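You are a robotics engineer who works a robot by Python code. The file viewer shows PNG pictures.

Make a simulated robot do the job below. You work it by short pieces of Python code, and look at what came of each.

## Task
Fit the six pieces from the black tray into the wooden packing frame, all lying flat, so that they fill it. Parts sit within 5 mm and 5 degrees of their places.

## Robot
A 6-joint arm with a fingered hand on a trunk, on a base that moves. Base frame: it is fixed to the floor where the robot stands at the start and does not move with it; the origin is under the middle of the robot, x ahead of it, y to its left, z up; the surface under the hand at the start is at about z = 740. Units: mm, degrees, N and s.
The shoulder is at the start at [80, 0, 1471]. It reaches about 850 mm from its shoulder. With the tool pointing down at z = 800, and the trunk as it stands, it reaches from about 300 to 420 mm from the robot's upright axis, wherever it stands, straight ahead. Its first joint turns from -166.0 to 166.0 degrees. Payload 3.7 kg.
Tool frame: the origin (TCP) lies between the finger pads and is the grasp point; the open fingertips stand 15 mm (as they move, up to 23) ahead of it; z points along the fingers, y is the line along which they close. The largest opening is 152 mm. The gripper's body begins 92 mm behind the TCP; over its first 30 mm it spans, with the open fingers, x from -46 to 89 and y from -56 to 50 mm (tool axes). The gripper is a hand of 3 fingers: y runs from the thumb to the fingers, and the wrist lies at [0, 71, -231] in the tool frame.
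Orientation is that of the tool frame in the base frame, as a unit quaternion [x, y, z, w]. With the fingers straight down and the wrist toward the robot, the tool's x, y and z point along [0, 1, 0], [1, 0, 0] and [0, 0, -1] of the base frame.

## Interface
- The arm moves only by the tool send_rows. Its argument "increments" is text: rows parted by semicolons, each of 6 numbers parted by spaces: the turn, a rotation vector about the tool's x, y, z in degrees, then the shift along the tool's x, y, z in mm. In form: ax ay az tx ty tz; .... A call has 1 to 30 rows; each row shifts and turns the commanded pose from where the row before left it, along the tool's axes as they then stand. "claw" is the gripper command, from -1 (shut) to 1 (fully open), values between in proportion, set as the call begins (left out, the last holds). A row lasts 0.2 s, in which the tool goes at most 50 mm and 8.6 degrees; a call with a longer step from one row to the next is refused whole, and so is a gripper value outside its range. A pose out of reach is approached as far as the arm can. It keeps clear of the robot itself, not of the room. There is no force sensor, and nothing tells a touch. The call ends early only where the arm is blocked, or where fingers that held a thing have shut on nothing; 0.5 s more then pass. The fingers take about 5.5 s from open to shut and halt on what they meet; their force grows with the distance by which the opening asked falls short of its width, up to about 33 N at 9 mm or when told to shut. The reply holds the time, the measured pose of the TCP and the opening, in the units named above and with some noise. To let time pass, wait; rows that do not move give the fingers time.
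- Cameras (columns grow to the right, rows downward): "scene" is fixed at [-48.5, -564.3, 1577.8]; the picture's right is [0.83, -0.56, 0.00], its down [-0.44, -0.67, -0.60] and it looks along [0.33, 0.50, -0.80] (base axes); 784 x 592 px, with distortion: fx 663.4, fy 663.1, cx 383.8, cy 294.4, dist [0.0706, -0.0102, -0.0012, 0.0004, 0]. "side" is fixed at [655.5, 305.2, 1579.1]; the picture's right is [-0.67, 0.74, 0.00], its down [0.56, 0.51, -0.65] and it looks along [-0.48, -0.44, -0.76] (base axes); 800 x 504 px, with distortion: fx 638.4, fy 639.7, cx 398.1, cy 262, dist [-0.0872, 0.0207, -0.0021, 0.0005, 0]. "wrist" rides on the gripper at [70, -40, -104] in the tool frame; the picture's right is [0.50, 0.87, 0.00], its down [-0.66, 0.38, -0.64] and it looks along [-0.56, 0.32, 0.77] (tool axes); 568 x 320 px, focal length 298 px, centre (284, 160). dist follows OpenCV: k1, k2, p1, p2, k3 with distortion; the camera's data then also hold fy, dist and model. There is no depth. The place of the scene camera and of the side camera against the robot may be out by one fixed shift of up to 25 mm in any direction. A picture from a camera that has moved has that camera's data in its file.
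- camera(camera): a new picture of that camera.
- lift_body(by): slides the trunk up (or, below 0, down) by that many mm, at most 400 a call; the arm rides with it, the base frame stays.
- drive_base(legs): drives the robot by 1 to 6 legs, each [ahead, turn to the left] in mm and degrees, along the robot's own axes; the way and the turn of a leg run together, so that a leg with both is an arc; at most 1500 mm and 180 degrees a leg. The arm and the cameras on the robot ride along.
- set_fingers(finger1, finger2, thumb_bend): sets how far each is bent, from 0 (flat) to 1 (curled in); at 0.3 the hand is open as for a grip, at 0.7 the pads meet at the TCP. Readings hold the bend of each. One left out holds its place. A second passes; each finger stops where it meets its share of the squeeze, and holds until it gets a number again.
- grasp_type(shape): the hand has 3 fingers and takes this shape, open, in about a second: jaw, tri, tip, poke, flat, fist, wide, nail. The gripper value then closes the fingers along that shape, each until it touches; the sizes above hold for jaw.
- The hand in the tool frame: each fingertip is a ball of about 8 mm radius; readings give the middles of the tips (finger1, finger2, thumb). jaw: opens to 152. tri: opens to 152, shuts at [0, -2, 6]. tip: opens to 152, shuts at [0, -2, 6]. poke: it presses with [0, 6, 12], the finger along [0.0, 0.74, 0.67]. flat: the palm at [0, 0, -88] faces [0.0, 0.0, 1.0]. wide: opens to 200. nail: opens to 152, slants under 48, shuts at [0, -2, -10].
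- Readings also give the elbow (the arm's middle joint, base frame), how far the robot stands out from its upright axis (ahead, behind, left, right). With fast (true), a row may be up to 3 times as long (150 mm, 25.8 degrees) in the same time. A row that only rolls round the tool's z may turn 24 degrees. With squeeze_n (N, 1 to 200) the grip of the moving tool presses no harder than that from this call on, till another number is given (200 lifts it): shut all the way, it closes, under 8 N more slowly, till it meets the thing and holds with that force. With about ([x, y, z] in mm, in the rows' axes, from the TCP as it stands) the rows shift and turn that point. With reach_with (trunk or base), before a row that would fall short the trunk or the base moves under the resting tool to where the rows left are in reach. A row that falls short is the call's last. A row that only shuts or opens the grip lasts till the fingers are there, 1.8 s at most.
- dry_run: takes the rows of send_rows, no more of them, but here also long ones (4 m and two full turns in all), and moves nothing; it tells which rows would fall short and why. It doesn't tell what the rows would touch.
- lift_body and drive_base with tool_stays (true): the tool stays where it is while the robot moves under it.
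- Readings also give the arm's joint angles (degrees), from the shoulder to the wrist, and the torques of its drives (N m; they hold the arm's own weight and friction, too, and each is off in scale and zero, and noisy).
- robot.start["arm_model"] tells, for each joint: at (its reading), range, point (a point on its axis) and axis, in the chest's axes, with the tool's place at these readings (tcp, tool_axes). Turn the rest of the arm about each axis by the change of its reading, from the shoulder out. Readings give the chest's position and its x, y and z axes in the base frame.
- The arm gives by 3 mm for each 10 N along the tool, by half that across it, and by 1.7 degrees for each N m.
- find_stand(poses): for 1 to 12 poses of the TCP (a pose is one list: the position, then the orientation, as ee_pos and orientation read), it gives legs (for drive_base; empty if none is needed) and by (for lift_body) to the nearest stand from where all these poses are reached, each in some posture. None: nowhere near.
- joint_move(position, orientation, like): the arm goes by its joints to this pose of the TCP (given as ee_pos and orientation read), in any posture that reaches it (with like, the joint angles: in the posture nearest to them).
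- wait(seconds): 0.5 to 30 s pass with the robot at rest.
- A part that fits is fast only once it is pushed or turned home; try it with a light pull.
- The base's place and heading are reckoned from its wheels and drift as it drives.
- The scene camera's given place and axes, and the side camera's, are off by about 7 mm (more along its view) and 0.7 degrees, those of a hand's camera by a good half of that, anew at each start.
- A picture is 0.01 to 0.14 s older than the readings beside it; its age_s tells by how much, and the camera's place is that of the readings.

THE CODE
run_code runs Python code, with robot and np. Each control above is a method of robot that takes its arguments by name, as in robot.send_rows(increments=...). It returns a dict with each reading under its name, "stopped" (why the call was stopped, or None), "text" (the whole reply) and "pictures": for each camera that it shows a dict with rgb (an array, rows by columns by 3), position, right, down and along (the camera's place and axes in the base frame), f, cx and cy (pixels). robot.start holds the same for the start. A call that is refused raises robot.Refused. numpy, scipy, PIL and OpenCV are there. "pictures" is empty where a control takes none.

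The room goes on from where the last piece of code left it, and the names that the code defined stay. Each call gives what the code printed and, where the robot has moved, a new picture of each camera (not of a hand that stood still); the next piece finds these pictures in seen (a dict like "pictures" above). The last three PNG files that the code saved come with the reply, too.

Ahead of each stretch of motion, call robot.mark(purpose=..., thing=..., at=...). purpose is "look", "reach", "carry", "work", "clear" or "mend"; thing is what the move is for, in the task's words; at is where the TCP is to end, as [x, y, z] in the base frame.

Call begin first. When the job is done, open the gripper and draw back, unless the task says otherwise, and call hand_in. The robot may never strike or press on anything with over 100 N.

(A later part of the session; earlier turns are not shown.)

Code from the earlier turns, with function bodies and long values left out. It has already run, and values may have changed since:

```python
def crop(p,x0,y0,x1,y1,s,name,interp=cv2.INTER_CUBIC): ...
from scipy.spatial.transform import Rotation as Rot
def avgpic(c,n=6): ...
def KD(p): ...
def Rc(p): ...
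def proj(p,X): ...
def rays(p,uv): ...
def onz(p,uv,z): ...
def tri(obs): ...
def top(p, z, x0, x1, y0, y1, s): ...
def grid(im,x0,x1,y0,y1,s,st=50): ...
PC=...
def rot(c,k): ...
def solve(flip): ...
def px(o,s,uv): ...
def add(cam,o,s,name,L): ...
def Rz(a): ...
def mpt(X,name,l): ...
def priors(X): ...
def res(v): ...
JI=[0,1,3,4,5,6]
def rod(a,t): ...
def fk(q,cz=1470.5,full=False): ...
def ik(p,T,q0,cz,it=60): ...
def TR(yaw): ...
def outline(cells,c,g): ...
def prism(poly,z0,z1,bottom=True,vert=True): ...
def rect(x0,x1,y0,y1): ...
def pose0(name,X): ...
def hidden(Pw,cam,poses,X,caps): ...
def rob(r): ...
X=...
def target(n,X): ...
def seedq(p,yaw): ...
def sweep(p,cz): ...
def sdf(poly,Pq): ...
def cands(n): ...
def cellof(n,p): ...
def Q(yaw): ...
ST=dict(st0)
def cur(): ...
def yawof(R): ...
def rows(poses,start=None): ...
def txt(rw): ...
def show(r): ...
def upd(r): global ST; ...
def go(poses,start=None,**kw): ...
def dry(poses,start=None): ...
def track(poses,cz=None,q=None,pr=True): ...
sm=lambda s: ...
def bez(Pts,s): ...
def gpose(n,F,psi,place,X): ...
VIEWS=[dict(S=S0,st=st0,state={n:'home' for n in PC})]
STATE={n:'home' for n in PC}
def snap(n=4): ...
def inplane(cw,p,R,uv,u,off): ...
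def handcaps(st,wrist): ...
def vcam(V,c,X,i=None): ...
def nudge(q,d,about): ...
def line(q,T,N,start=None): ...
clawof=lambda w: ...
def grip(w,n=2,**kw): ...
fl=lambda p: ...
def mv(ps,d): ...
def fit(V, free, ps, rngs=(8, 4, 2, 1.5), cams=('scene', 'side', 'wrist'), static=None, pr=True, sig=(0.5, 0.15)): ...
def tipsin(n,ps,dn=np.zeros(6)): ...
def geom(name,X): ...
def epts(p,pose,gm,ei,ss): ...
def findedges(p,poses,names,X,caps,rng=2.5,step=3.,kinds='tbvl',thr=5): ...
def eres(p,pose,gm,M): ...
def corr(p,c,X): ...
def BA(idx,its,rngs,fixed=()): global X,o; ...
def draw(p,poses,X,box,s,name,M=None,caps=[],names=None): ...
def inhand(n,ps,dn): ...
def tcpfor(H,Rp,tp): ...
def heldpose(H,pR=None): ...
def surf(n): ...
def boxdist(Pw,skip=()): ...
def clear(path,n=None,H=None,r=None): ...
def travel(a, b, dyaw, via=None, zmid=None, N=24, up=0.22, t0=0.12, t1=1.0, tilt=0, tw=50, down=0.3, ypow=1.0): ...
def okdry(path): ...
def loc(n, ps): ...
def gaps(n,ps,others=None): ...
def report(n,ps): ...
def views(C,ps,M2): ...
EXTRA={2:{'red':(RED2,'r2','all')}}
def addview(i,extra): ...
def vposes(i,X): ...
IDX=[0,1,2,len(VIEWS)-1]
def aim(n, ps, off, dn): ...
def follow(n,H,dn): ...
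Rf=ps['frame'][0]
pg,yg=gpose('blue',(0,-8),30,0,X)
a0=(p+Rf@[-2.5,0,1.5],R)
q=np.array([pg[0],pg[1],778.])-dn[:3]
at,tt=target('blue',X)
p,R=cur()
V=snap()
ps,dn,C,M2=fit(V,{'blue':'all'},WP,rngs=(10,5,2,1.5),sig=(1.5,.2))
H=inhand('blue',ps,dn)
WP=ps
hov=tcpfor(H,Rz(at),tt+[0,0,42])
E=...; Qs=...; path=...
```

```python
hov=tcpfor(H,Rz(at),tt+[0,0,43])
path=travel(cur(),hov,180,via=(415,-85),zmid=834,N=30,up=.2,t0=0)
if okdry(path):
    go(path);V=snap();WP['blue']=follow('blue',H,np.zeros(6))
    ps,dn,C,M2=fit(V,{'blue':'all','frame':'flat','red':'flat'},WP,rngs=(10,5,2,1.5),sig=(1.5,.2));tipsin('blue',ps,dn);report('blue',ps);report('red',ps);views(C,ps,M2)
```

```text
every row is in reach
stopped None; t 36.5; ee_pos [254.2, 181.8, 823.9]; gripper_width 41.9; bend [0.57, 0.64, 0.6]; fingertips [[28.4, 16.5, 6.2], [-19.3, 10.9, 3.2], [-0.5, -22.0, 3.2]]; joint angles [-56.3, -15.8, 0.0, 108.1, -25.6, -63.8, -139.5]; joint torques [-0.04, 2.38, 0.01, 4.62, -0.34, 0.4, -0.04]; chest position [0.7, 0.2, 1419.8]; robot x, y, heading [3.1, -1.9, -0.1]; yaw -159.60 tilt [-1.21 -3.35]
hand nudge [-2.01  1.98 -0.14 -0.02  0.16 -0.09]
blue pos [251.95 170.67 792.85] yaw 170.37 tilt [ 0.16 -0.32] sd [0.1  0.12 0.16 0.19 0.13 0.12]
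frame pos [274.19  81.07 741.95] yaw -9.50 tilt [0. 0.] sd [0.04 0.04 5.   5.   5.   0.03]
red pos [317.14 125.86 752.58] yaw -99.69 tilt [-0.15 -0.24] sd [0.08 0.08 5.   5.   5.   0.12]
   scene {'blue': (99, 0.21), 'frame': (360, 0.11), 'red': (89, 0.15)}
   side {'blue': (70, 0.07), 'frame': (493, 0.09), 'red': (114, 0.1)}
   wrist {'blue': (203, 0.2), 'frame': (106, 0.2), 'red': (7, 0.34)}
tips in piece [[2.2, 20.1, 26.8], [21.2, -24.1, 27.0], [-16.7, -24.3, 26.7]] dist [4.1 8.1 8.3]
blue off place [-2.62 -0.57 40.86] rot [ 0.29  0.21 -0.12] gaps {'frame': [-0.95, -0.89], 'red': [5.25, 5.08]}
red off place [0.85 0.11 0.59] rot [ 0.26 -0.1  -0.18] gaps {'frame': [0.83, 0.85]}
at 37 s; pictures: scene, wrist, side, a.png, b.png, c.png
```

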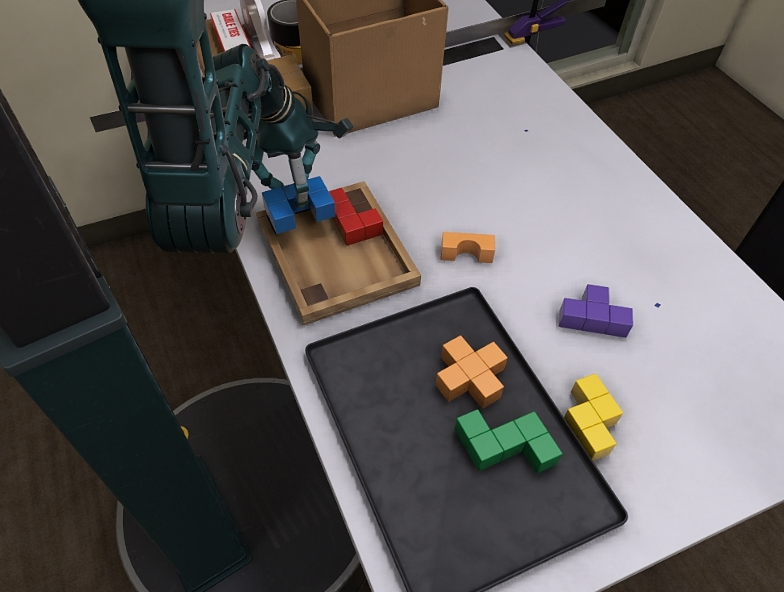

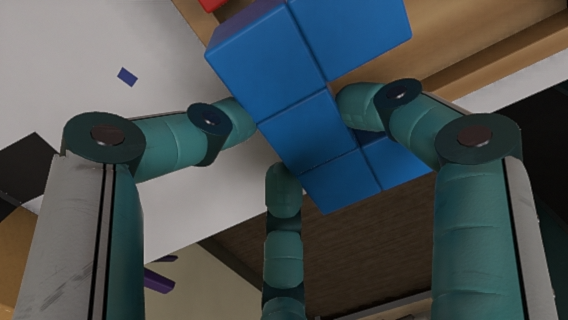

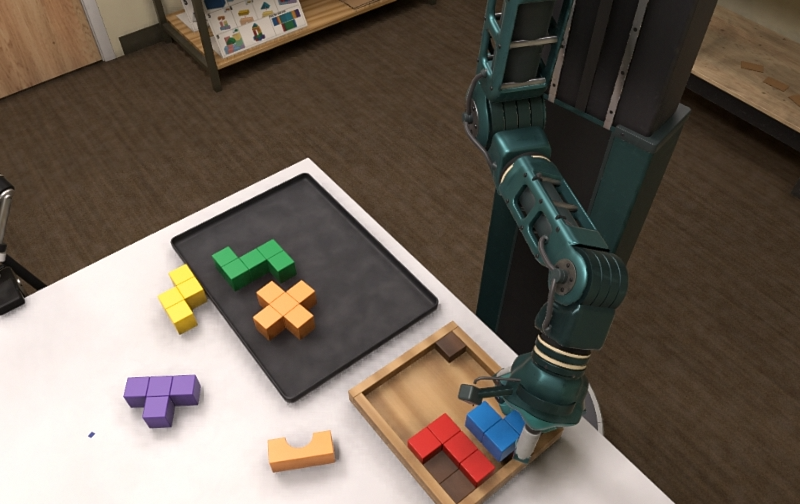

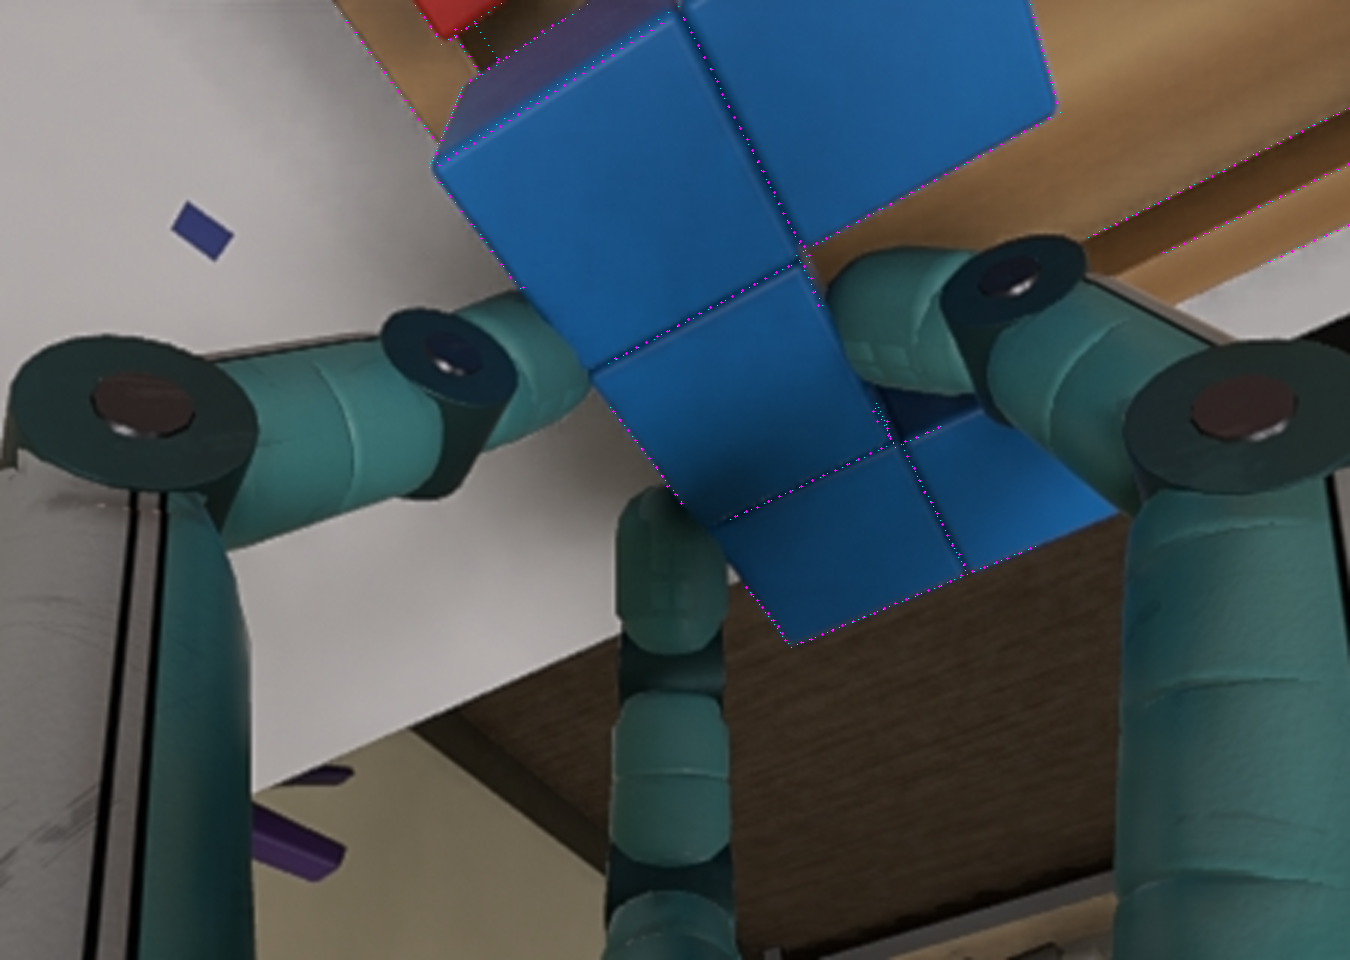

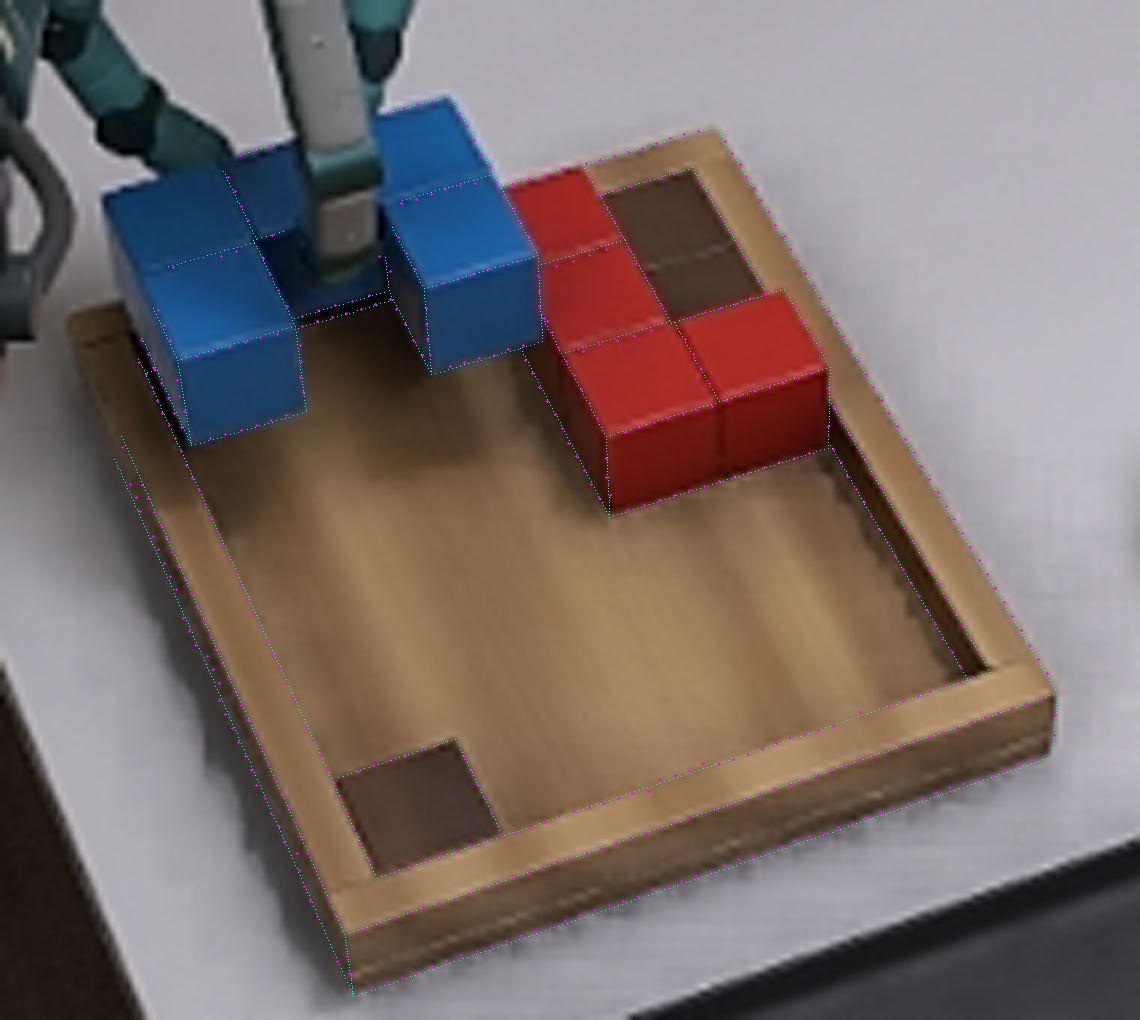

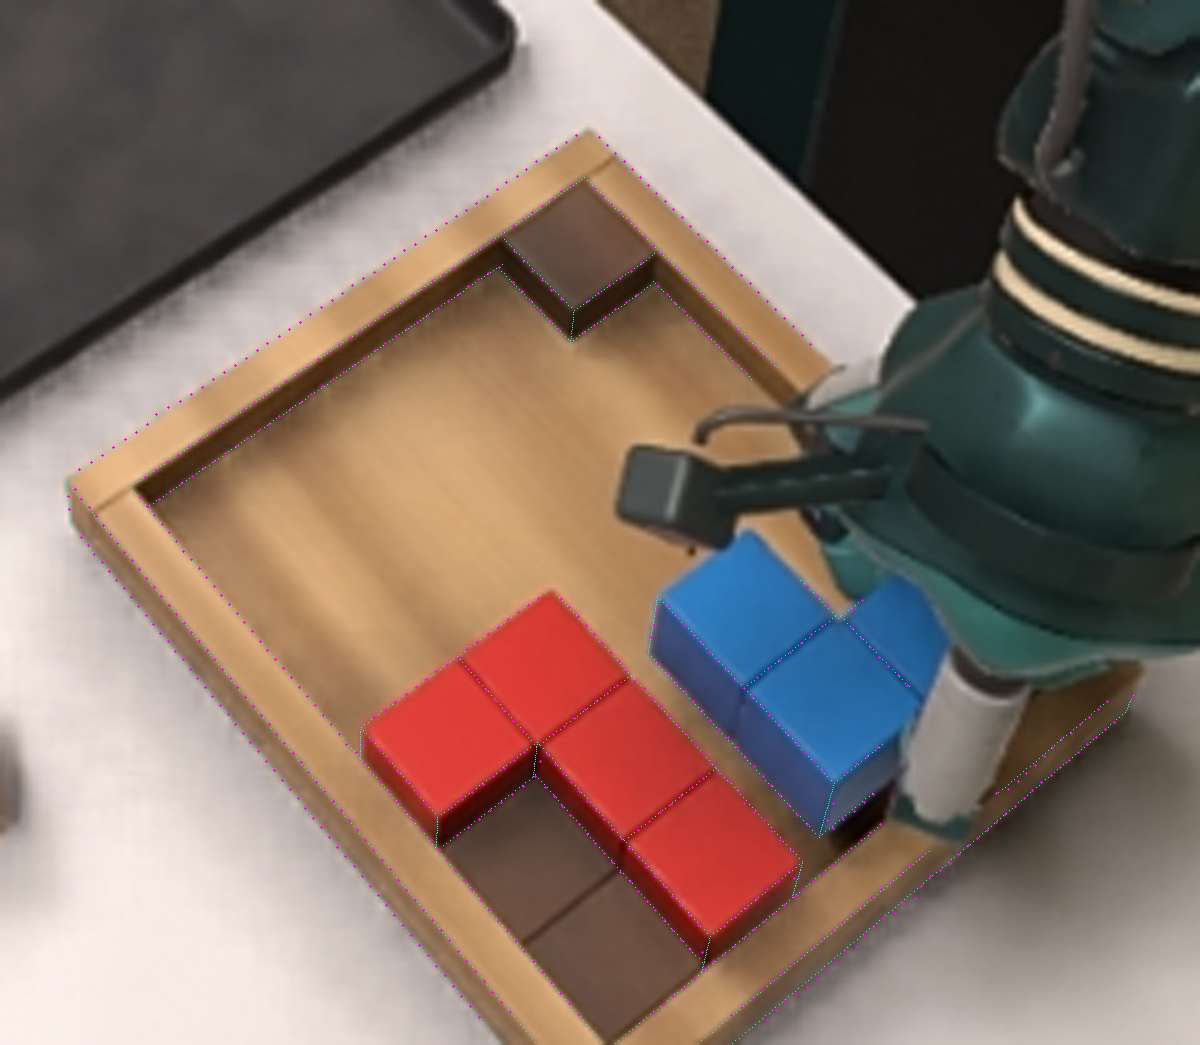

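```python
WP=ps
w0=VIEWS[0]['S']['wrist']
Rs=[];ts=[]
for Vv in VIEWS:
    w=Vv['S']['wrist'];R=Rot.from_quat(Vv['st']['orientation']).as_matrix();Rs.append(Rc(w)@R);ts.append(Rc(w)@(np.array(Vv['st']['ee_pos'])-w['position']))
RCT=Rot.from_matrix(Rs).mean().as_matrix();TCT=np.mean(ts,0);print(RCT.round(4),TCT,np.std(ts,0))
def camtcp(V,dn=None):
    w=V['S']['wrist']
    if dn is not None: w=nudge(w,dn,np.array(V['st']['ee_pos']))
    return w['position']+TCT@Rc(w),Rc(w).T@RCT
for Vv in VIEWS: print(Vv['st']['t'],Vv['st']['ee_pos'],camtcp(Vv)[0].round(1),fk(Vv['st']['joint angles'],Vv['st']['chest position'][2])[0].round(1))
```

```text
[[ 5.007e-01  8.656e-01 -2.000e-04]
 [-6.624e-01  3.829e-01 -6.439e-01]
 [-5.573e-01  3.225e-01  7.651e-01]] [ -0.79314072  -5.0953314  131.32312855] [0.85407951 0.8351457  0.75994324]
0.0 [328.8, 13.7, 798.3] [330.2  14.2 798. ] [328.8  13.7 797.4]
3.8 [170.8, -310.6, 813.2] [ 172.1 -310.6  813.1] [ 172.1 -311.2  813.2]
6.8 [171.7, -312.0, 777.3] [ 172.5 -313.1  778.3] [ 172.3 -312.3  777.6]
8.3 [172.7, -311.7, 818.2] [ 172.  -311.7  818.9] [ 171.9 -311.6  818.3]
9.3 [172.8, -311.9, 818.0] [ 172.1 -312.   818.7] [ 172.5 -312.5  818.4]
15.0 [303.9, 125.2, 806.7] [303.1 126.3 805.7] [304.1 125.1 806.3]
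16.5 [304.5, 127.0, 785.4] [305.3 127.2 785.3] [304.2 126.6 784.7]
18.0 [306.2, 127.9, 784.4] [305.4 128.9 783.9] [305.1 127.5 783.8]
18.9 [313.1, 124.8, 784.1] [314.4 126.  784.3] [314.1 125.5 784.1]
26.1 [153.4, -419.0, 807.5] [ 154.2 -418.2  807.7] [ 154.1 -418.2  807.1]
28.7 [154.4, -418.8, 777.4] [ 155.7 -419.3  777.3] [ 155.3 -418.9  777.4]
30.2 [154.7, -416.7, 819.2] [ 155.4 -418.3  818.6] [ 155.  -418.5  819.3]
36.5 [254.2, 181.8, 823.9] [255.1 180.8 823.8] [254.2 180.6 824.4]
at 37 s; pictures: none, as the robot has not moved
```

```python
def inhand(n,ps,dn):
    p,R=camtcp(V,dn);return R.T@ps[n][0],R.T@(ps[n][1]-p)
def follow(n,H,dn): return heldpose(H,camtcp(V,dn))
def tipsin(n,ps,dn):
    p,R=camtcp(V,dn);L=[(p+R@t-ps[n][1])@ps[n][0] for t in ST['fingertips']];print('tips in piece',np.round(L,1).tolist(),'dist',sdf(outline(PC[n],34,1),np.array(L)[:,:2]).round(1))
def step(n,off,N,free={},**kw):
    global V,ps,dn,C,M2,WP,H
    WP=dict(ps);H=inhand(n,ps,dn);q,T=aim(n,ps,np.array(off,float),np.r_[camtcp(V,dn)[0]-cur()[0],0,0,0]);print('move',(q-cur()[0]).round(2))
    go(line(q,T,N),**kw);V=snap();WP[n]=follow(n,H,dn)
    ps,dn,C,M2=fit(V,{n:'all','frame':'flat',**free},WP,rngs=(8,4,2,1.5),sig=(1.5,.2));tipsin(n,ps,dn);report(n,ps)
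    for m in free: report(m,ps)
step('blue',[.1,-.2,21.5],6)
```

```text
move [  2.63   0.09 -19.43]
stopped None; t 37.9; ee_pos [255.7, 178.6, 804.1]; gripper_width 41.9; bend [0.57, 0.64, 0.6]; fingertips [[28.4, 16.5, 6.2], [-19.3, 10.9, 3.2], [-0.5, -22.0, 3.2]]; joint angles [-55.9, -15.3, 0.0, 103.3, -26.6, -59.7, -138.1]; joint torques [0.14, 2.57, 0.06, 4.69, -0.35, 0.38, -0.04]; chest position [0.7, 0.2, 1419.8]; robot x, y, heading [3.1, -1.9, -0.1]; yaw -159.44 tilt [-1.01 -3.48]
hand nudge [-3.01  2.08 -1.81 -0.06  0.13  0.04]
blue pos [254.74 170.12 773.47] yaw 170.80 tilt [-0.03 -0.09] sd [0.07 0.11 0.16 0.2  0.14 0.1 ]
frame pos [274.18  81.06 741.95] yaw -9.49 tilt [0. 0.] sd [0.04 0.04 5.   5.   5.   0.03]
   scene {'blue': (95, 0.17), 'frame': (353, 0.11)}
   side {'blue': (48, 0.12), 'frame': (484, 0.09)}
   wrist {'blue': (203, 0.22), 'frame': (85, 0.18), 'red': (22, 0.16)}
tips in piece [[1.3, 20.9, 26.7], [20.2, -23.3, 26.9], [-17.7, -23.4, 26.5]] dist [4.9 7.3 7.4]
blue off place [ 0.25 -0.64 21.48] rot [ 0.1  -0.02  0.29] gaps {'frame': [1.94, 1.94], 'red': [2.08, 2.03]}
at 38 s; pictures: scene, wrist, side
```

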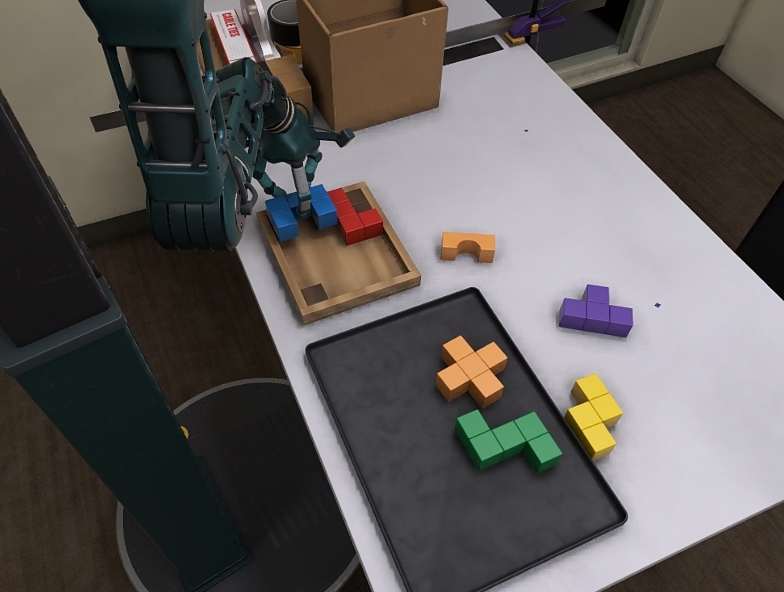

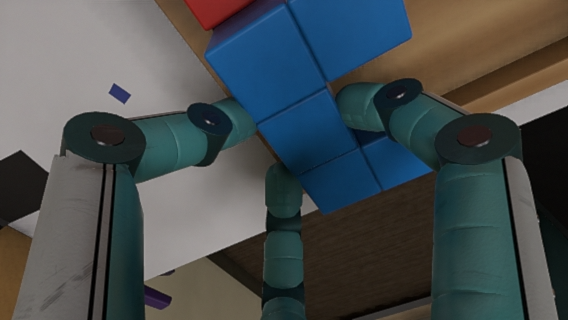

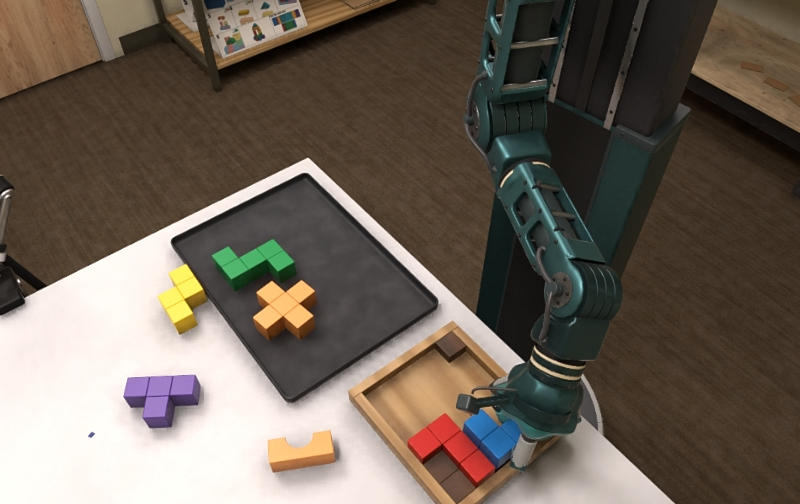

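```python
addview(len(VIEWS)-1,{'blue':(ps['blue'],'b13','all'),'red':((Rz(-99.65),ps['red'][1]),'rin','flat')});IDX.append(len(VIEWS)-1)
step('blue',[-.1,0,2.6],5)
```

```text
move [ -0.16   0.73 -18.9 ]
stopped None; t 39.3; ee_pos [254.8, 179.8, 785.1]; gripper_width 41.9; bend [0.57, 0.64, 0.6]; fingertips [[28.4, 16.5, 6.2], [-19.3, 10.9, 3.2], [-0.5, -22.0, 3.2]]; joint angles [-56.3, -14.5, 0.0, 98.5, -27.9, -56.7, -135.5]; joint torques [0.14, 2.08, -0.08, 4.67, -0.38, 0.4, -0.02]; chest position [0.7, 0.4, 1419.8]; robot x, y, heading [3.1, -1.9, -0.1]; yaw -159.61 tilt [-1.31 -3.69]
hand nudge [-1.62  1.01  0.85 -0.07  0.1   0.02]
blue pos [253.81 170.64 754.52] yaw 170.42 tilt [-0.07  0.11] sd [0.07 0.11 0.16 0.19 0.15 0.11]
frame pos [274.19  81.07 741.95] yaw -9.49 tilt [0. 0.] sd [0.04 0.04 5.   5.   5.   0.03]
   scene {'blue': (82, 0.1), 'frame': (355, 0.11)}
   side {'blue': (39, 0.07), 'frame': (470, 0.09)}
   wrist {'blue': (190, 0.19), 'frame': (71, 0.2), 'red': (35, 0.13)}
tips in piece [[1.3, 20.9, 26.7], [20.3, -23.3, 26.9], [-17.6, -23.4, 26.4]] dist [4.9 7.3 7.4]
blue off place [-0.76 -0.29  2.53] rot [-0.1  -0.09 -0.09] gaps {'frame': [0.94, 0.91], 'red': [3.44, 3.43]}
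at 39 s; pictures: scene, wrist, side
```

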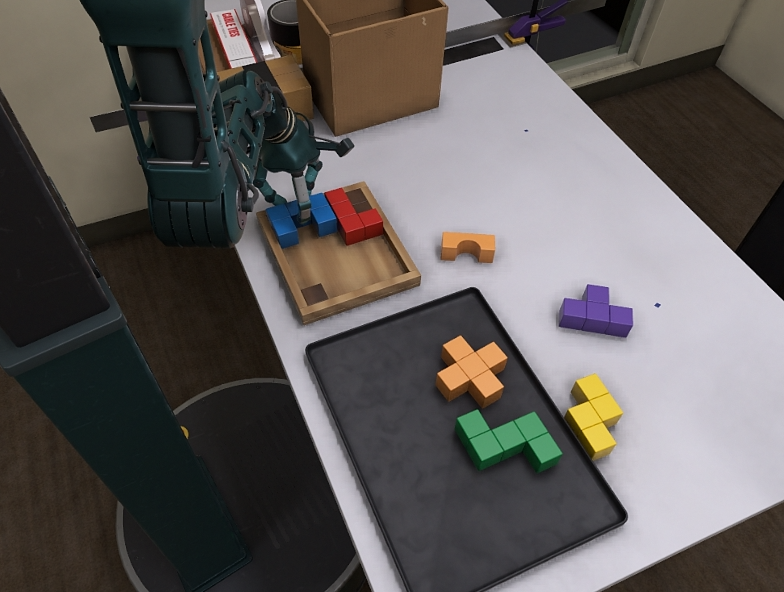

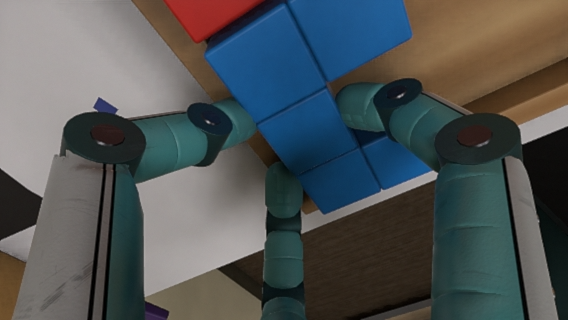

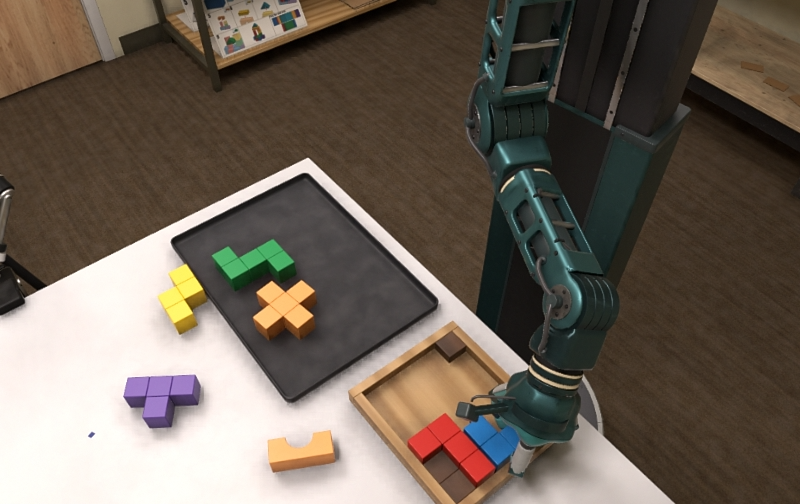

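```python
WP=dict(ps);p,R=cur()
robot.mark(purpose='clear',thing='blue piece',at=fl(p+[0,0,35]))
grip(64,1)
STATE['blue']='in';V=snap();WP['blue']=(WP['blue'][0],WP['blue'][1]-[0,0,1.9])
ps,dn,C,M2=fit(V,{'blue':'all','red':'flat','frame':'flat'},WP,sig=(1.5,.2));tipsin('blue',ps,dn);report('blue',ps);report('red',ps)
draw(C['wrist'],ps,X,(60,0,510,320),3,'a.png',M2['wrist'],handcaps(ST,1));
```

```text
stopped None; t 40.3; ee_pos [254.9, 179.6, 785.4]; gripper_width 66.0; bend [0.53, 0.53, 0.52]; fingertips [[34.7, 19.7, 6.4], [-35.2, 19.3, 5.6], [0.6, -40.8, 6.6]]; joint angles [-56.2, -14.5, 0.0, 98.6, -27.9, -56.7, -135.5]; joint torques [-0.07, 2.68, 0.09, 4.07, -0.34, 0.28, 0.01]; chest position [0.6, 0.2, 1419.8]; robot x, y, heading [3.1, -1.9, -0.1]; yaw -159.61 tilt [-1.12 -3.82]
hand nudge [-1.38  0.86  1.1   0.11  0.2  -0.08]
blue pos [254.38 172.08 752.36] yaw 170.22 tilt [-0.02 -0.47] sd [0.1  0.1  0.15 0.17 0.14 0.1 ]
red pos [315.77 125.9  752.58] yaw -97.79 tilt [-0.14 -0.25] sd [0.08 0.08 5.   5.   5.   0.12]
frame pos [274.18  81.01 741.95] yaw -9.50 tilt [0. 0.] sd [0.04 0.04 5.   5.   5.   0.03]
   scene {'blue': (80, 0.12), 'red': (94, 0.34), 'frame': (353, 0.11)}
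   side {'blue': (41, 0.09), 'red': (113, 0.38), 'frame': (461, 0.08)}
   wrist {'blue': (241, 0.23), 'red': (39, 0.55), 'frame': (66, 0.18)}
tips in piece [[0.8, 29.5, 29.9], [35.6, -31.0, 26.5], [-34.4, -30.1, 24.7]] dist [13.5 15.  14.1]
blue off place [-0.44  1.29  0.37] rot [ 0.47  0.06 -0.29] gaps {'frame': [0.27, 0.4], 'red': [0.21, 0.13]}
red off place [-0.5  -0.02  0.59] rot [ 0.26 -0.1   1.71] gaps {'frame': [0.36, 0.43], 'blue': [0.18, 0.1]}
at 40 s; pictures: scene, wrist, side, a.png
```

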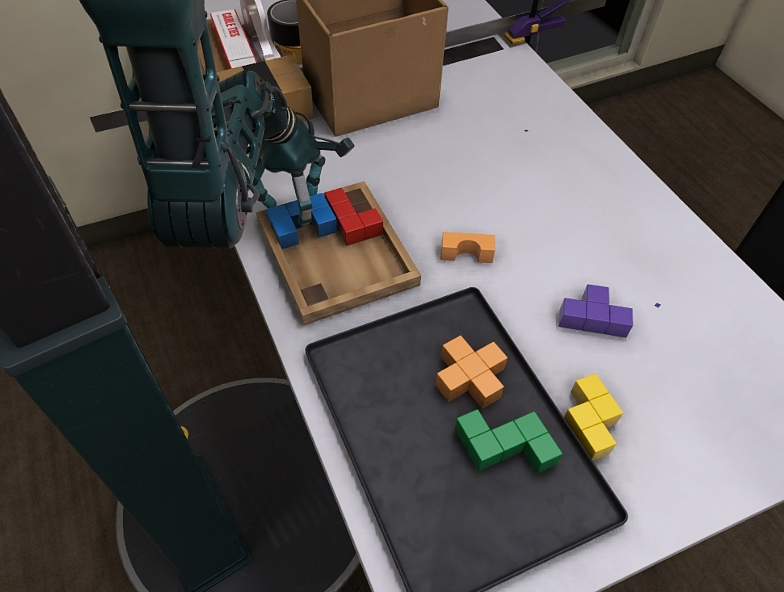

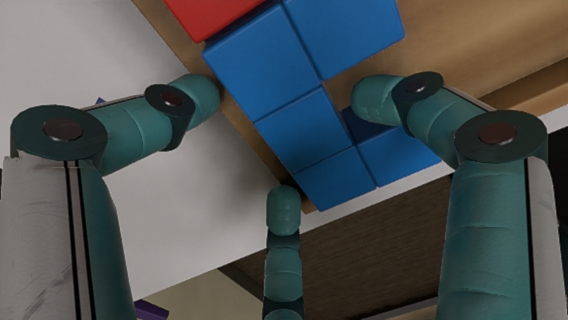

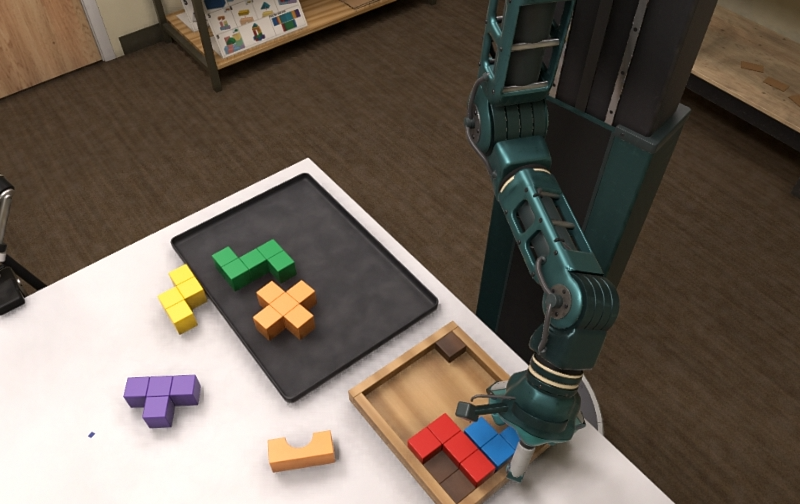

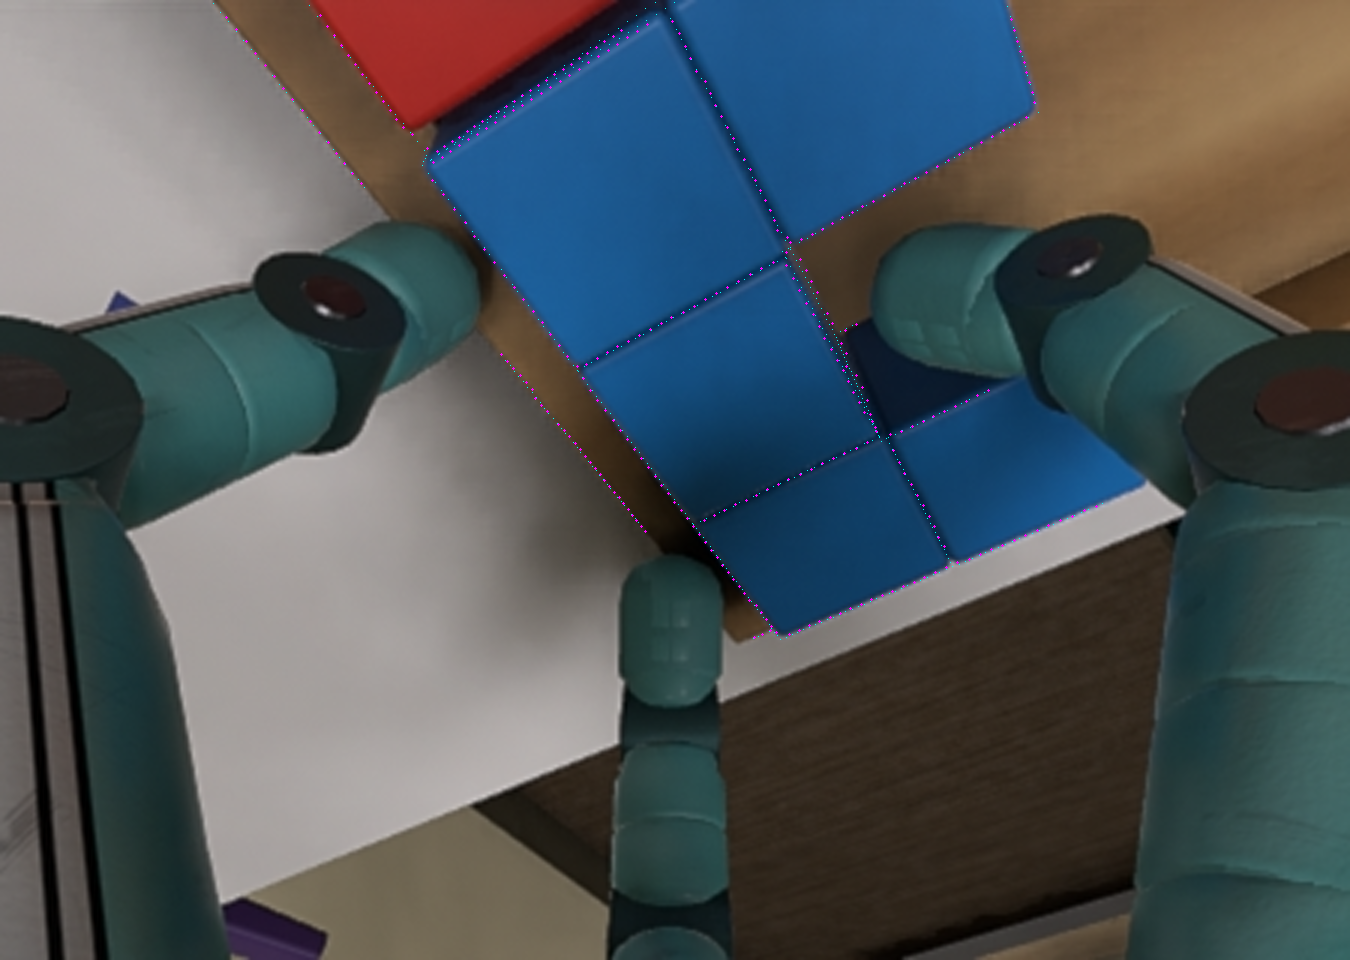

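```python
ps['red']=WP['red']
ps,dn,C,M2=fit(V,{'blue':'all','red':'flat','frame':'flat'},ps,rngs=(3,2,1.5),sig=(1.5,.2),cams=('scene','side'));report('blue',ps);report('red',ps)
def flat(pp): return Rz(np.degrees(np.arctan2(pp[0][1,0],pp[0][0,0]))),np.array([*(pp[1]+pp[0]@[0,0,30.])[:2],X['zt']+X['ff']])
i=len(VIEWS)-1;addview(i,{'blue':(flat(ps['blue']),'bin','flat'),'red':EXTRA[IDX[-1]]['red']});IDX.append(i)
MM=BA(IDX,2,[6,1.5],fixed=('ld',))
WP=vposes(i,X);ps=dict(WP);report('blue',ps);report('red',ps)
FY,PY=(-29,-19),88
pg,yg=gpose('yellow',FY,PY,0,X);print(pg,yg)
pp,yp=gpose('yellow',FY,PY,1,X)
for off,z in(((0,0),786),((0,0),806),((0,0),824),((-6,-37),808)):
    q=np.array([pp[0]+off[0],pp[1]+off[1],z]);q0=seedq(q,yp);q0[4]=-25;q0[6]=-40;print(q.round(),[np.round(a,1) for a in ik(q,TR(yp),q0,1478)])
path=travel(cur(),(np.array([pg[0],pg[1],852.]),TR(yg)),-120,via=(385,-40),zmid=852,N=27,up=.2,t0=.12)
for k in range(len(path)):
    u=(k+1)/27;path[k][0][2]=cur()[0][2]+(826-cur()[0][2])*sm(u/.2)+26*sm((u-.4)/.6)
Qs,E=track(path,pr=False);print(Qs[::3][:,JI].round(),E.max());clear(path);dry(path)
```

```text
hand nudge [0. 0. 0. 0. 0. 0.]
blue pos [254.24 172.01 752.15] yaw 170.41 tilt [-0.22 -0.49] sd [0.16 0.18 0.24 0.39 0.42 0.27]
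red pos [317.11 125.89 752.58] yaw -99.70 tilt [-0.15 -0.24] sd [0.07 0.08 5.   5.   5.   0.13]
frame pos [274.18  81.05 741.95] yaw -9.49 tilt [0. 0.] sd [0.04 0.05 5.   5.   5.   0.03]
   scene {'blue': (73, 0.08), 'red': (96, 0.13), 'frame': (355, 0.11)}
   side {'blue': (41, 0.04), 'red': (114, 0.08), 'frame': (461, 0.09)}
blue off place [-0.56  1.15  0.16] rot [ 0.52 -0.14 -0.09] gaps {'frame': [0.57, 0.72], 'red': [3.22, 3.24]}
red off place [0.84 0.15 0.59] rot [ 0.26 -0.1  -0.2 ] gaps {'frame': [0.83, 0.85], 'blue': [3.23, 3.24]}
c 34.07 0.05 | g 0.88 0.05 | h 33.18 0.17 | zt 741.71 0.6 | ztray 745.42 0.59 | fa 85.84 0.1 | fb 102.97 0.11 | fw 13.46 0.04 | fh 27.4 0.25 | ff 10.11 0.25 | orange.x 316.09 0.29 | orange.y -229.59 0.3 | orange.a -0.73 0.15 | green.x 289.96 0.36 | green.y -339.81 0.37 | green.a -8.42 0.1 | red.x 173.97 0.34 | red.y -304.05 0.35 | red.a -9.56 0.14 | blue.x 155.99 0.42 | blue.y -411.87 0.45 | blue.a -9.49 0.11 | yellow.x 430.26 0.43 | yellow.y -377.33 0.44 | yellow.a -10.94 0.14 | purple.x 534.82 0.41 | purple.y -254.88 0.41 | purple.a -44.36 0.16 | frame.x 274.9 0.21 | frame.y 80.31 0.2 | frame.a -9.49 0.06 | scene.0 -0.15 2.14 | scene.1 -1.89 2.25 | scene.2 -5.07 2.3 | scene.3 0.23 0.06 | scene.4 0.4 0.05 | scene.5 -0.91 0.06 | side.0 1.28 2.14 | side.1 0.1 2.22 | side.2 7.21 2.32 | side.3 -0.09 0.05 | side.4 -0.21 0.06 | side.5 0.09 0.05 | wrist.0 -1.41 0.27 | wrist.1 0.99 0.38 | wrist.2 -1.42 0.47 | wrist.3 0.03 0.06 | wrist.4 0.39 0.07 | wrist.5 -0.32 0.07 | sh.0 -16.65 2.11 | sh.1 4.08 2.12 | sh.2 5.4 2.39 | bg 0.93 0.1 | bh 27.75 0.34 | o0.x 318.27 0.29 | o0.y -163.61 0.32 | o0.a -1.66 0.22 | v0.0 0.07 0.27 | v0.1 0.11 0.28 | v0.2 -0.25 0.23 | v0.3 -0.14 0.08 | v0.4 0.02 0.09 | v0.5 0.0 0.07 | v1.0 -0.09 0.28 | v1.1 -0.21 0.29 | v1.2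 0.32 0.24 | v1.3 0.03 0.08 | v1.4 0.07 0.07 | v1.5 0.05 0.07 | rho 0.21 0.16 | beta.scene -0.04 0.06 | beta.side 0.17 0.06 | beta.wrist 0.45 0.08 | v2.0 -0.18 0.28 | r2.0 0.89 0.36 | v2.1 0.56 0.29 | r2.1 0.14 0.36 | v2.2 -0.57 0.22 | r2.2 -0.8 0.62 | v2.3 0.02 0.08 | r2.3 -0.5 0.3 | v2.4 0.14 0.07 | r2.4 0.09 0.19 | v2.5 0.1 0.08 | r2.5 -0.11 0.16 | v5.0 0.75 0.27 | r5.0 0.94 0.26 | v5.1 -0.89 0.28 | r5.1 0.69 0.25 | v5.2 0.11 0.22 | r5.2 -0.41 0.62 | v5.3 -0.09 0.07 | r5.3 0.05 0.16 | v5.4 -0.14 0.08 | r5.4 0.11 0.27 | v5.5 0.02 0.07 | r5.5 -0.08 0.14 | v13.0 -0.71 0.29 | b13.0 1.39 0.3 | rin.0 -0.97 0.26 | v13.1 0.33 0.28 | b13.1 -1.65 0.28 | rin.1 -0.6 0.23 | v13.2 -0.45 0.3 | b13.2 0.76 0.64 | v13.3 0.06 0.1 | b13.3 0.24 0.27 | v13.4 -0.05 0.11 | b13.4 -0.07 0.19 | v13.5 0.01 0.09 | b13.5 -0.09 0.14 | rin.5 1.68 0.23 | v15.0 0.17 0.29 | bin.0 1.17 0.28 | v15.1 0.1 0.28 | bin.1 -0.65 0.26 | v15.2 0.82 0.23 | v15.3 -0.06 0.09 | v15.4 0.13 0.09 | v15.5 -0.06 0.08 | bin.5 -0.14 0.12 | 
 0 wrist {'orange': (71, 0.36), 'purple': (3, 0.43), 'frame': (258, 0.12)}
 1 wrist {'orange': (4, 0.46), 'green': (105, 0.09), 'red': (122, 0.22), 'blue': (81, 0.11), 'yellow': (40, 0.2)}
 2 wrist {'orange': (17, 0.21), 'green': (73, 0.11), 'red': (122, 0.22), 'blue': (82, 0.14)}
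 5 wrist {'red': (126, 0.21), 'frame': (263, 0.13)}
 13 wrist {'red': (9, 0.18), 'blue': (125, 0.23), 'frame': (60, 0.06)}
 15 scene {'orange': (126, 0.11), 'green': (150, 0.08), 'red': (77, 0.41), 'blue': (74, 0.17), 'yellow': (108, 0.06), 'purple': (107, 0.14), 'frame': (294, 0.11)}
 15 side {'orange': (107, 0.09), 'green': (100, 0.05), 'red': (94, 0.37), 'blue': (34, 0.24), 'yellow': (90, 0.1), 'purple': (116, 0.18), 'frame': (379, 0.09)}
 15 wrist {'red': (26, 0.49), 'blue': (157, 0.2), 'frame': (46, 0.16)}
blue off place [-0.23  1.14 -0.  ] rot [ 0.    0.   -0.24] gaps {'frame': [0.28, 0.28], 'red': [-0.14, -0.14]}
red off place [-0.78  0.04 -0.  ] rot [0.   0.   1.52] gaps {'frame': [0.43, 0.43], 'blue': [-0.17, -0.17]}
[ 398.18462144 -390.48743357  781.71092004] 77.0638206171061
[212.  89. 786.] [array([ -47.2,   -9.2,    0. ,   80.1,  -20.3, -105.5,  -30.6]), np.float64(0.0)]
[212.  89. 806.] [array([ -47.2,  -10.7,    0. ,   86.2,  -20.8, -109.8,  -32.3]), np.float64(0.0)]
[212.  89. 824.] [array([ -47.2,  -11.8,    0. ,   91.3,  -21.4, -113.6,  -33.9]), np.float64(0.0)]
[206.  52. 808.] [array([ -40.8,  -15.7,    0. ,   90.7,  -24.3, -107.1,  -38.2]), np.float64(0.0)]
[[ -56.  -15.   99.  -28.  -57. -136.]
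 [ -56.  -15.  107.  -27.  -64. -137.]
 [ -50.  -16.  109.  -29.  -67. -133.]
 [ -34.  -18.  110.  -29.  -66. -133.]
 [ -10.  -16.  108.  -26.  -64. -138.]
 [  12.   -8.  103.  -25.  -64. -141.]
 [  28.    3.   92.  -26.  -65. -137.]
 [  38.   16.   76.  -30.  -66. -128.]
 [  43.   28.   59.  -35.  -65. -117.]] 0.019224089977970465
clearance 4b 5b 12b 20b 24b 25b 25r 25r 25r 25r 27r 27r 40r 45f 47f 55f 53o 45o 47o 49o 55o 56y 58y 60y 61y 62y 63y
27 rows, max turn 6.7 shift 37.7 every row is in reach
fingertips at the last pose, as now bent (base frame): [[368.0, -363.0, 845.0], [436.0, -378.0, 845.0], [389.0, -430.0, 845.0]]
at 40 s; pictures: scene, wrist, side
```

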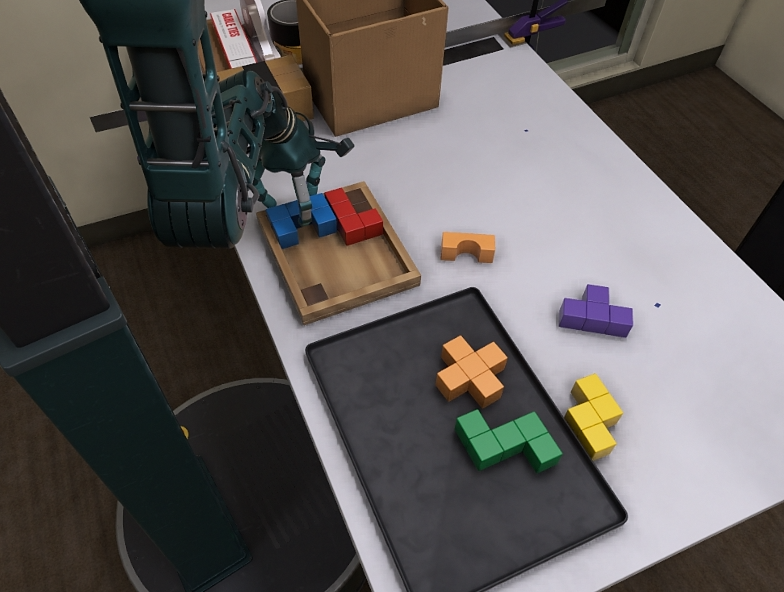

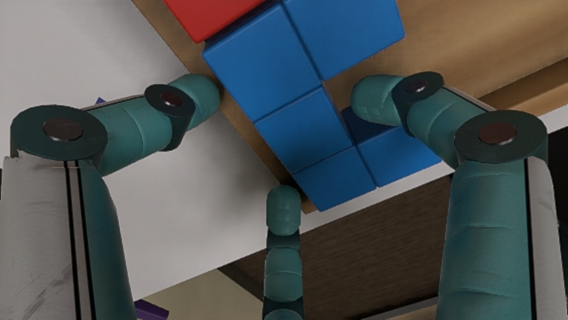

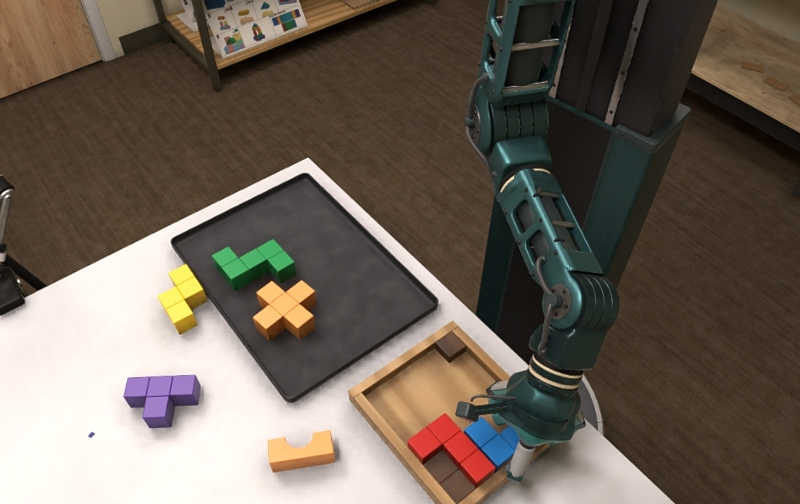

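```python
X['rin.0'],X['rin.1'],X['rin.5']=.7,-.7,0.
import io,contextlib
with contextlib.redirect_stdout(io.StringIO()) as so: MM=BA(IDX,2,[2,1.5],fixed=('ld',))
print(so.getvalue()[:330]);print(so.getvalue()[-620:])
WP=vposes(IDX[-1],X);ps=dict(WP);report('blue',ps);report('red',ps)
bend=lambda r:round(.7-(r-8)/190,3)
def fingers(r1,r2,rt): return upd(robot.set_fingers(finger1=bend(r1),finger2=bend(r2),thumb_bend=bend(rt)))
pg,yg=gpose('yellow',FY,PY,0,X)
fingers(43,69,47)
path=travel(cur(),(np.array([pg[0],pg[1],852.]),TR(yg)),-120,via=(390,-40),zmid=852,N=27,up=.2,t0=.12)
for k in range(len(path)):
    u=(k+1)/27;path[k][0][2]=cur()[0][2]+(826-cur()[0][2])*sm(u/.2)+26*sm((u-.4)/.6)
clear(path)
if okdry(path):
    robot.mark(purpose='reach',thing='yellow piece',at=fl([pg[0],pg[1],774]))
    go(path);upd(robot.lift_body(by=-48))
    V=snap();ps,dn,C,M2=fit(V,{'yellow':'flat'},WP,sig=(1.5,.2));tipsin('yellow',ps,dn)
    draw(C['wrist'],ps,X,(0,0,568,320),2.5,'a.png',M2['wrist'],handcaps(ST,1))
```

```text
c 34.03 0.05 | g 0.87 0.05 | h 33.14 0.16 | zt 741.76 0.59 | ztray 745.47 0.58 | fa 85.83 0.1 | fb 102.95 0.11 | fw 13.46 0.04 | fh 27.38 0.25 | ff 10.08 0.25 | orange.x 316.13 0.29 | orange.y -229.6 0.3 | orange.a -0.73 0.15 | green.x 289.99 0.36 | green.y -339.75 0.37 | green.a -8.42 0.1 | red.x 174.08 0.34 | red.y -304.02 0.3
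w': (39, 0.2)}
 2 wrist {'orange': (17, 0.23), 'green': (74, 0.11), 'red': (122, 0.2), 'blue': (83, 0.14)}
 5 wrist {'red': (126, 0.2), 'frame': (260, 0.12)}
 13 wrist {'red': (16, 0.1), 'blue': (134, 0.22), 'frame': (63, 0.08)}
 15 scene {'orange': (126, 0.11), 'green': (150, 0.08), 'red': (79, 0.15), 'blue': (72, 0.13), 'yellow': (109, 0.06), 'purple': (107, 0.13), 'frame': (293, 0.1)}
 15 side {'orange': (107, 0.1), 'green': (100, 0.05), 'red': (95, 0.1), 'blue': (34, 0.1), 'yellow': (90, 0.11), 'purple': (116, 0.18), 'frame': (380, 0.09)}
 15 wrist {'red': (24, 0.09), 'blue': (159, 0.19), 'frame': (48, 0.2)}

blue off place [-0.56  1.23  0.  ] rot [ 0.    0.   -0.21] gaps {'frame': [0.3, 0.3], 'red': [3.09, 3.09]}
red off place [0.68 0.02 0.  ] rot [ 0.    0.   -0.19] gaps {'frame': [0.98, 0.98], 'blue': [3.09, 3.09]}
stopped None; t 41.5; ee_pos [254.9, 179.5, 785.4]; gripper_width 65.1; bend [0.51, 0.37, 0.49]; fingertips [[38.2, 21.9, 6.0], [-61.7, 35.3, 6.5], [-0.3, -47.8, 5.3]]; joint angles [-56.2, -14.5, 0.0, 98.6, -27.9, -56.8, -135.5]; joint torques [-0.24, 2.39, -0.07, 4.25, -0.37, 0.29, 0.01]; chest position [0.6, 0.1, 1419.8]; robot x, y, heading [3.1, -1.9, -0.1]; yaw -159.61 tilt [-1.21 -3.76]
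clearance 5f 9b 15b 22b 26b 26r 26r 25b 25b 25b 25b 26r 27r 39r 46f 56f 53o 45o 48o 50o 55o 58y 59g 60g 62g 64y 65y
every row is in reach
stopped None; t 47.3; ee_pos [397.1, -389.8, 851.9]; gripper_width 65.3; bend [0.51, 0.37, 0.49]; fingertips [[38.2, 21.9, 6.0], [-61.7, 35.3, 6.5], [-0.3, -47.8, 5.3]]; joint angles [44.1, 31.2, 0.0, 52.7, -36.9, -65.7, -110.9]; joint torques [-0.47, 12.33, -0.04, 4.32, -0.57, 0.08, 0.03]; chest position [0.8, -0.3, 1419.8]; robot x, y, heading [3.1, -1.9, -0.1]; yaw 76.90 tilt [0.27 0.32]
stopped None; t 48.5; ee_pos [396.6, -389.8, 804.0]; gripper_width 65.3; bend [0.51, 0.37, 0.49]; fingertips [[38.2, 21.9, 6.0], [-61.7, 35.3, 6.5], [-0.3, -47.8, 5.3]]; joint angles [44.1, 31.1, 0.0, 52.6, -36.9, -65.6, -110.9]; joint torques [-0.18, 13.26, 0.11, 3.7, -0.56, 0.26, 0.1]; chest position [-1.0, -0.1, 1371.6]; robot x, y, heading [3.1, -1.9, -0.1]; yaw 77.03 tilt [0.14 0.21]
hand nudge [-0.25 -0.26  0.85 -0.08 -0.05  0.2 ]
yellow pos [ 430.06 -377.38  741.76] yaw -10.99 tilt [0. 0.] sd [0.08 0.09 5.   5.   5.   0.08]
   scene {'yellow': (36, 0.29)}
   side {'yellow': (110, 0.17)}
   wrist {'yellow': (222, 0.2), 'orange': (31, 0.09), 'green': (39, 0.16), 'purple': (84, 0.22)}
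tips in piece [[-67.1, 4.1, 56.9], [33.2, 14.2, 56.6], [-31.0, -66.8, 57.5]] dist [17.1 17.2 16.8]
at 48 s; pictures: scene, wrist, side, a.png
```

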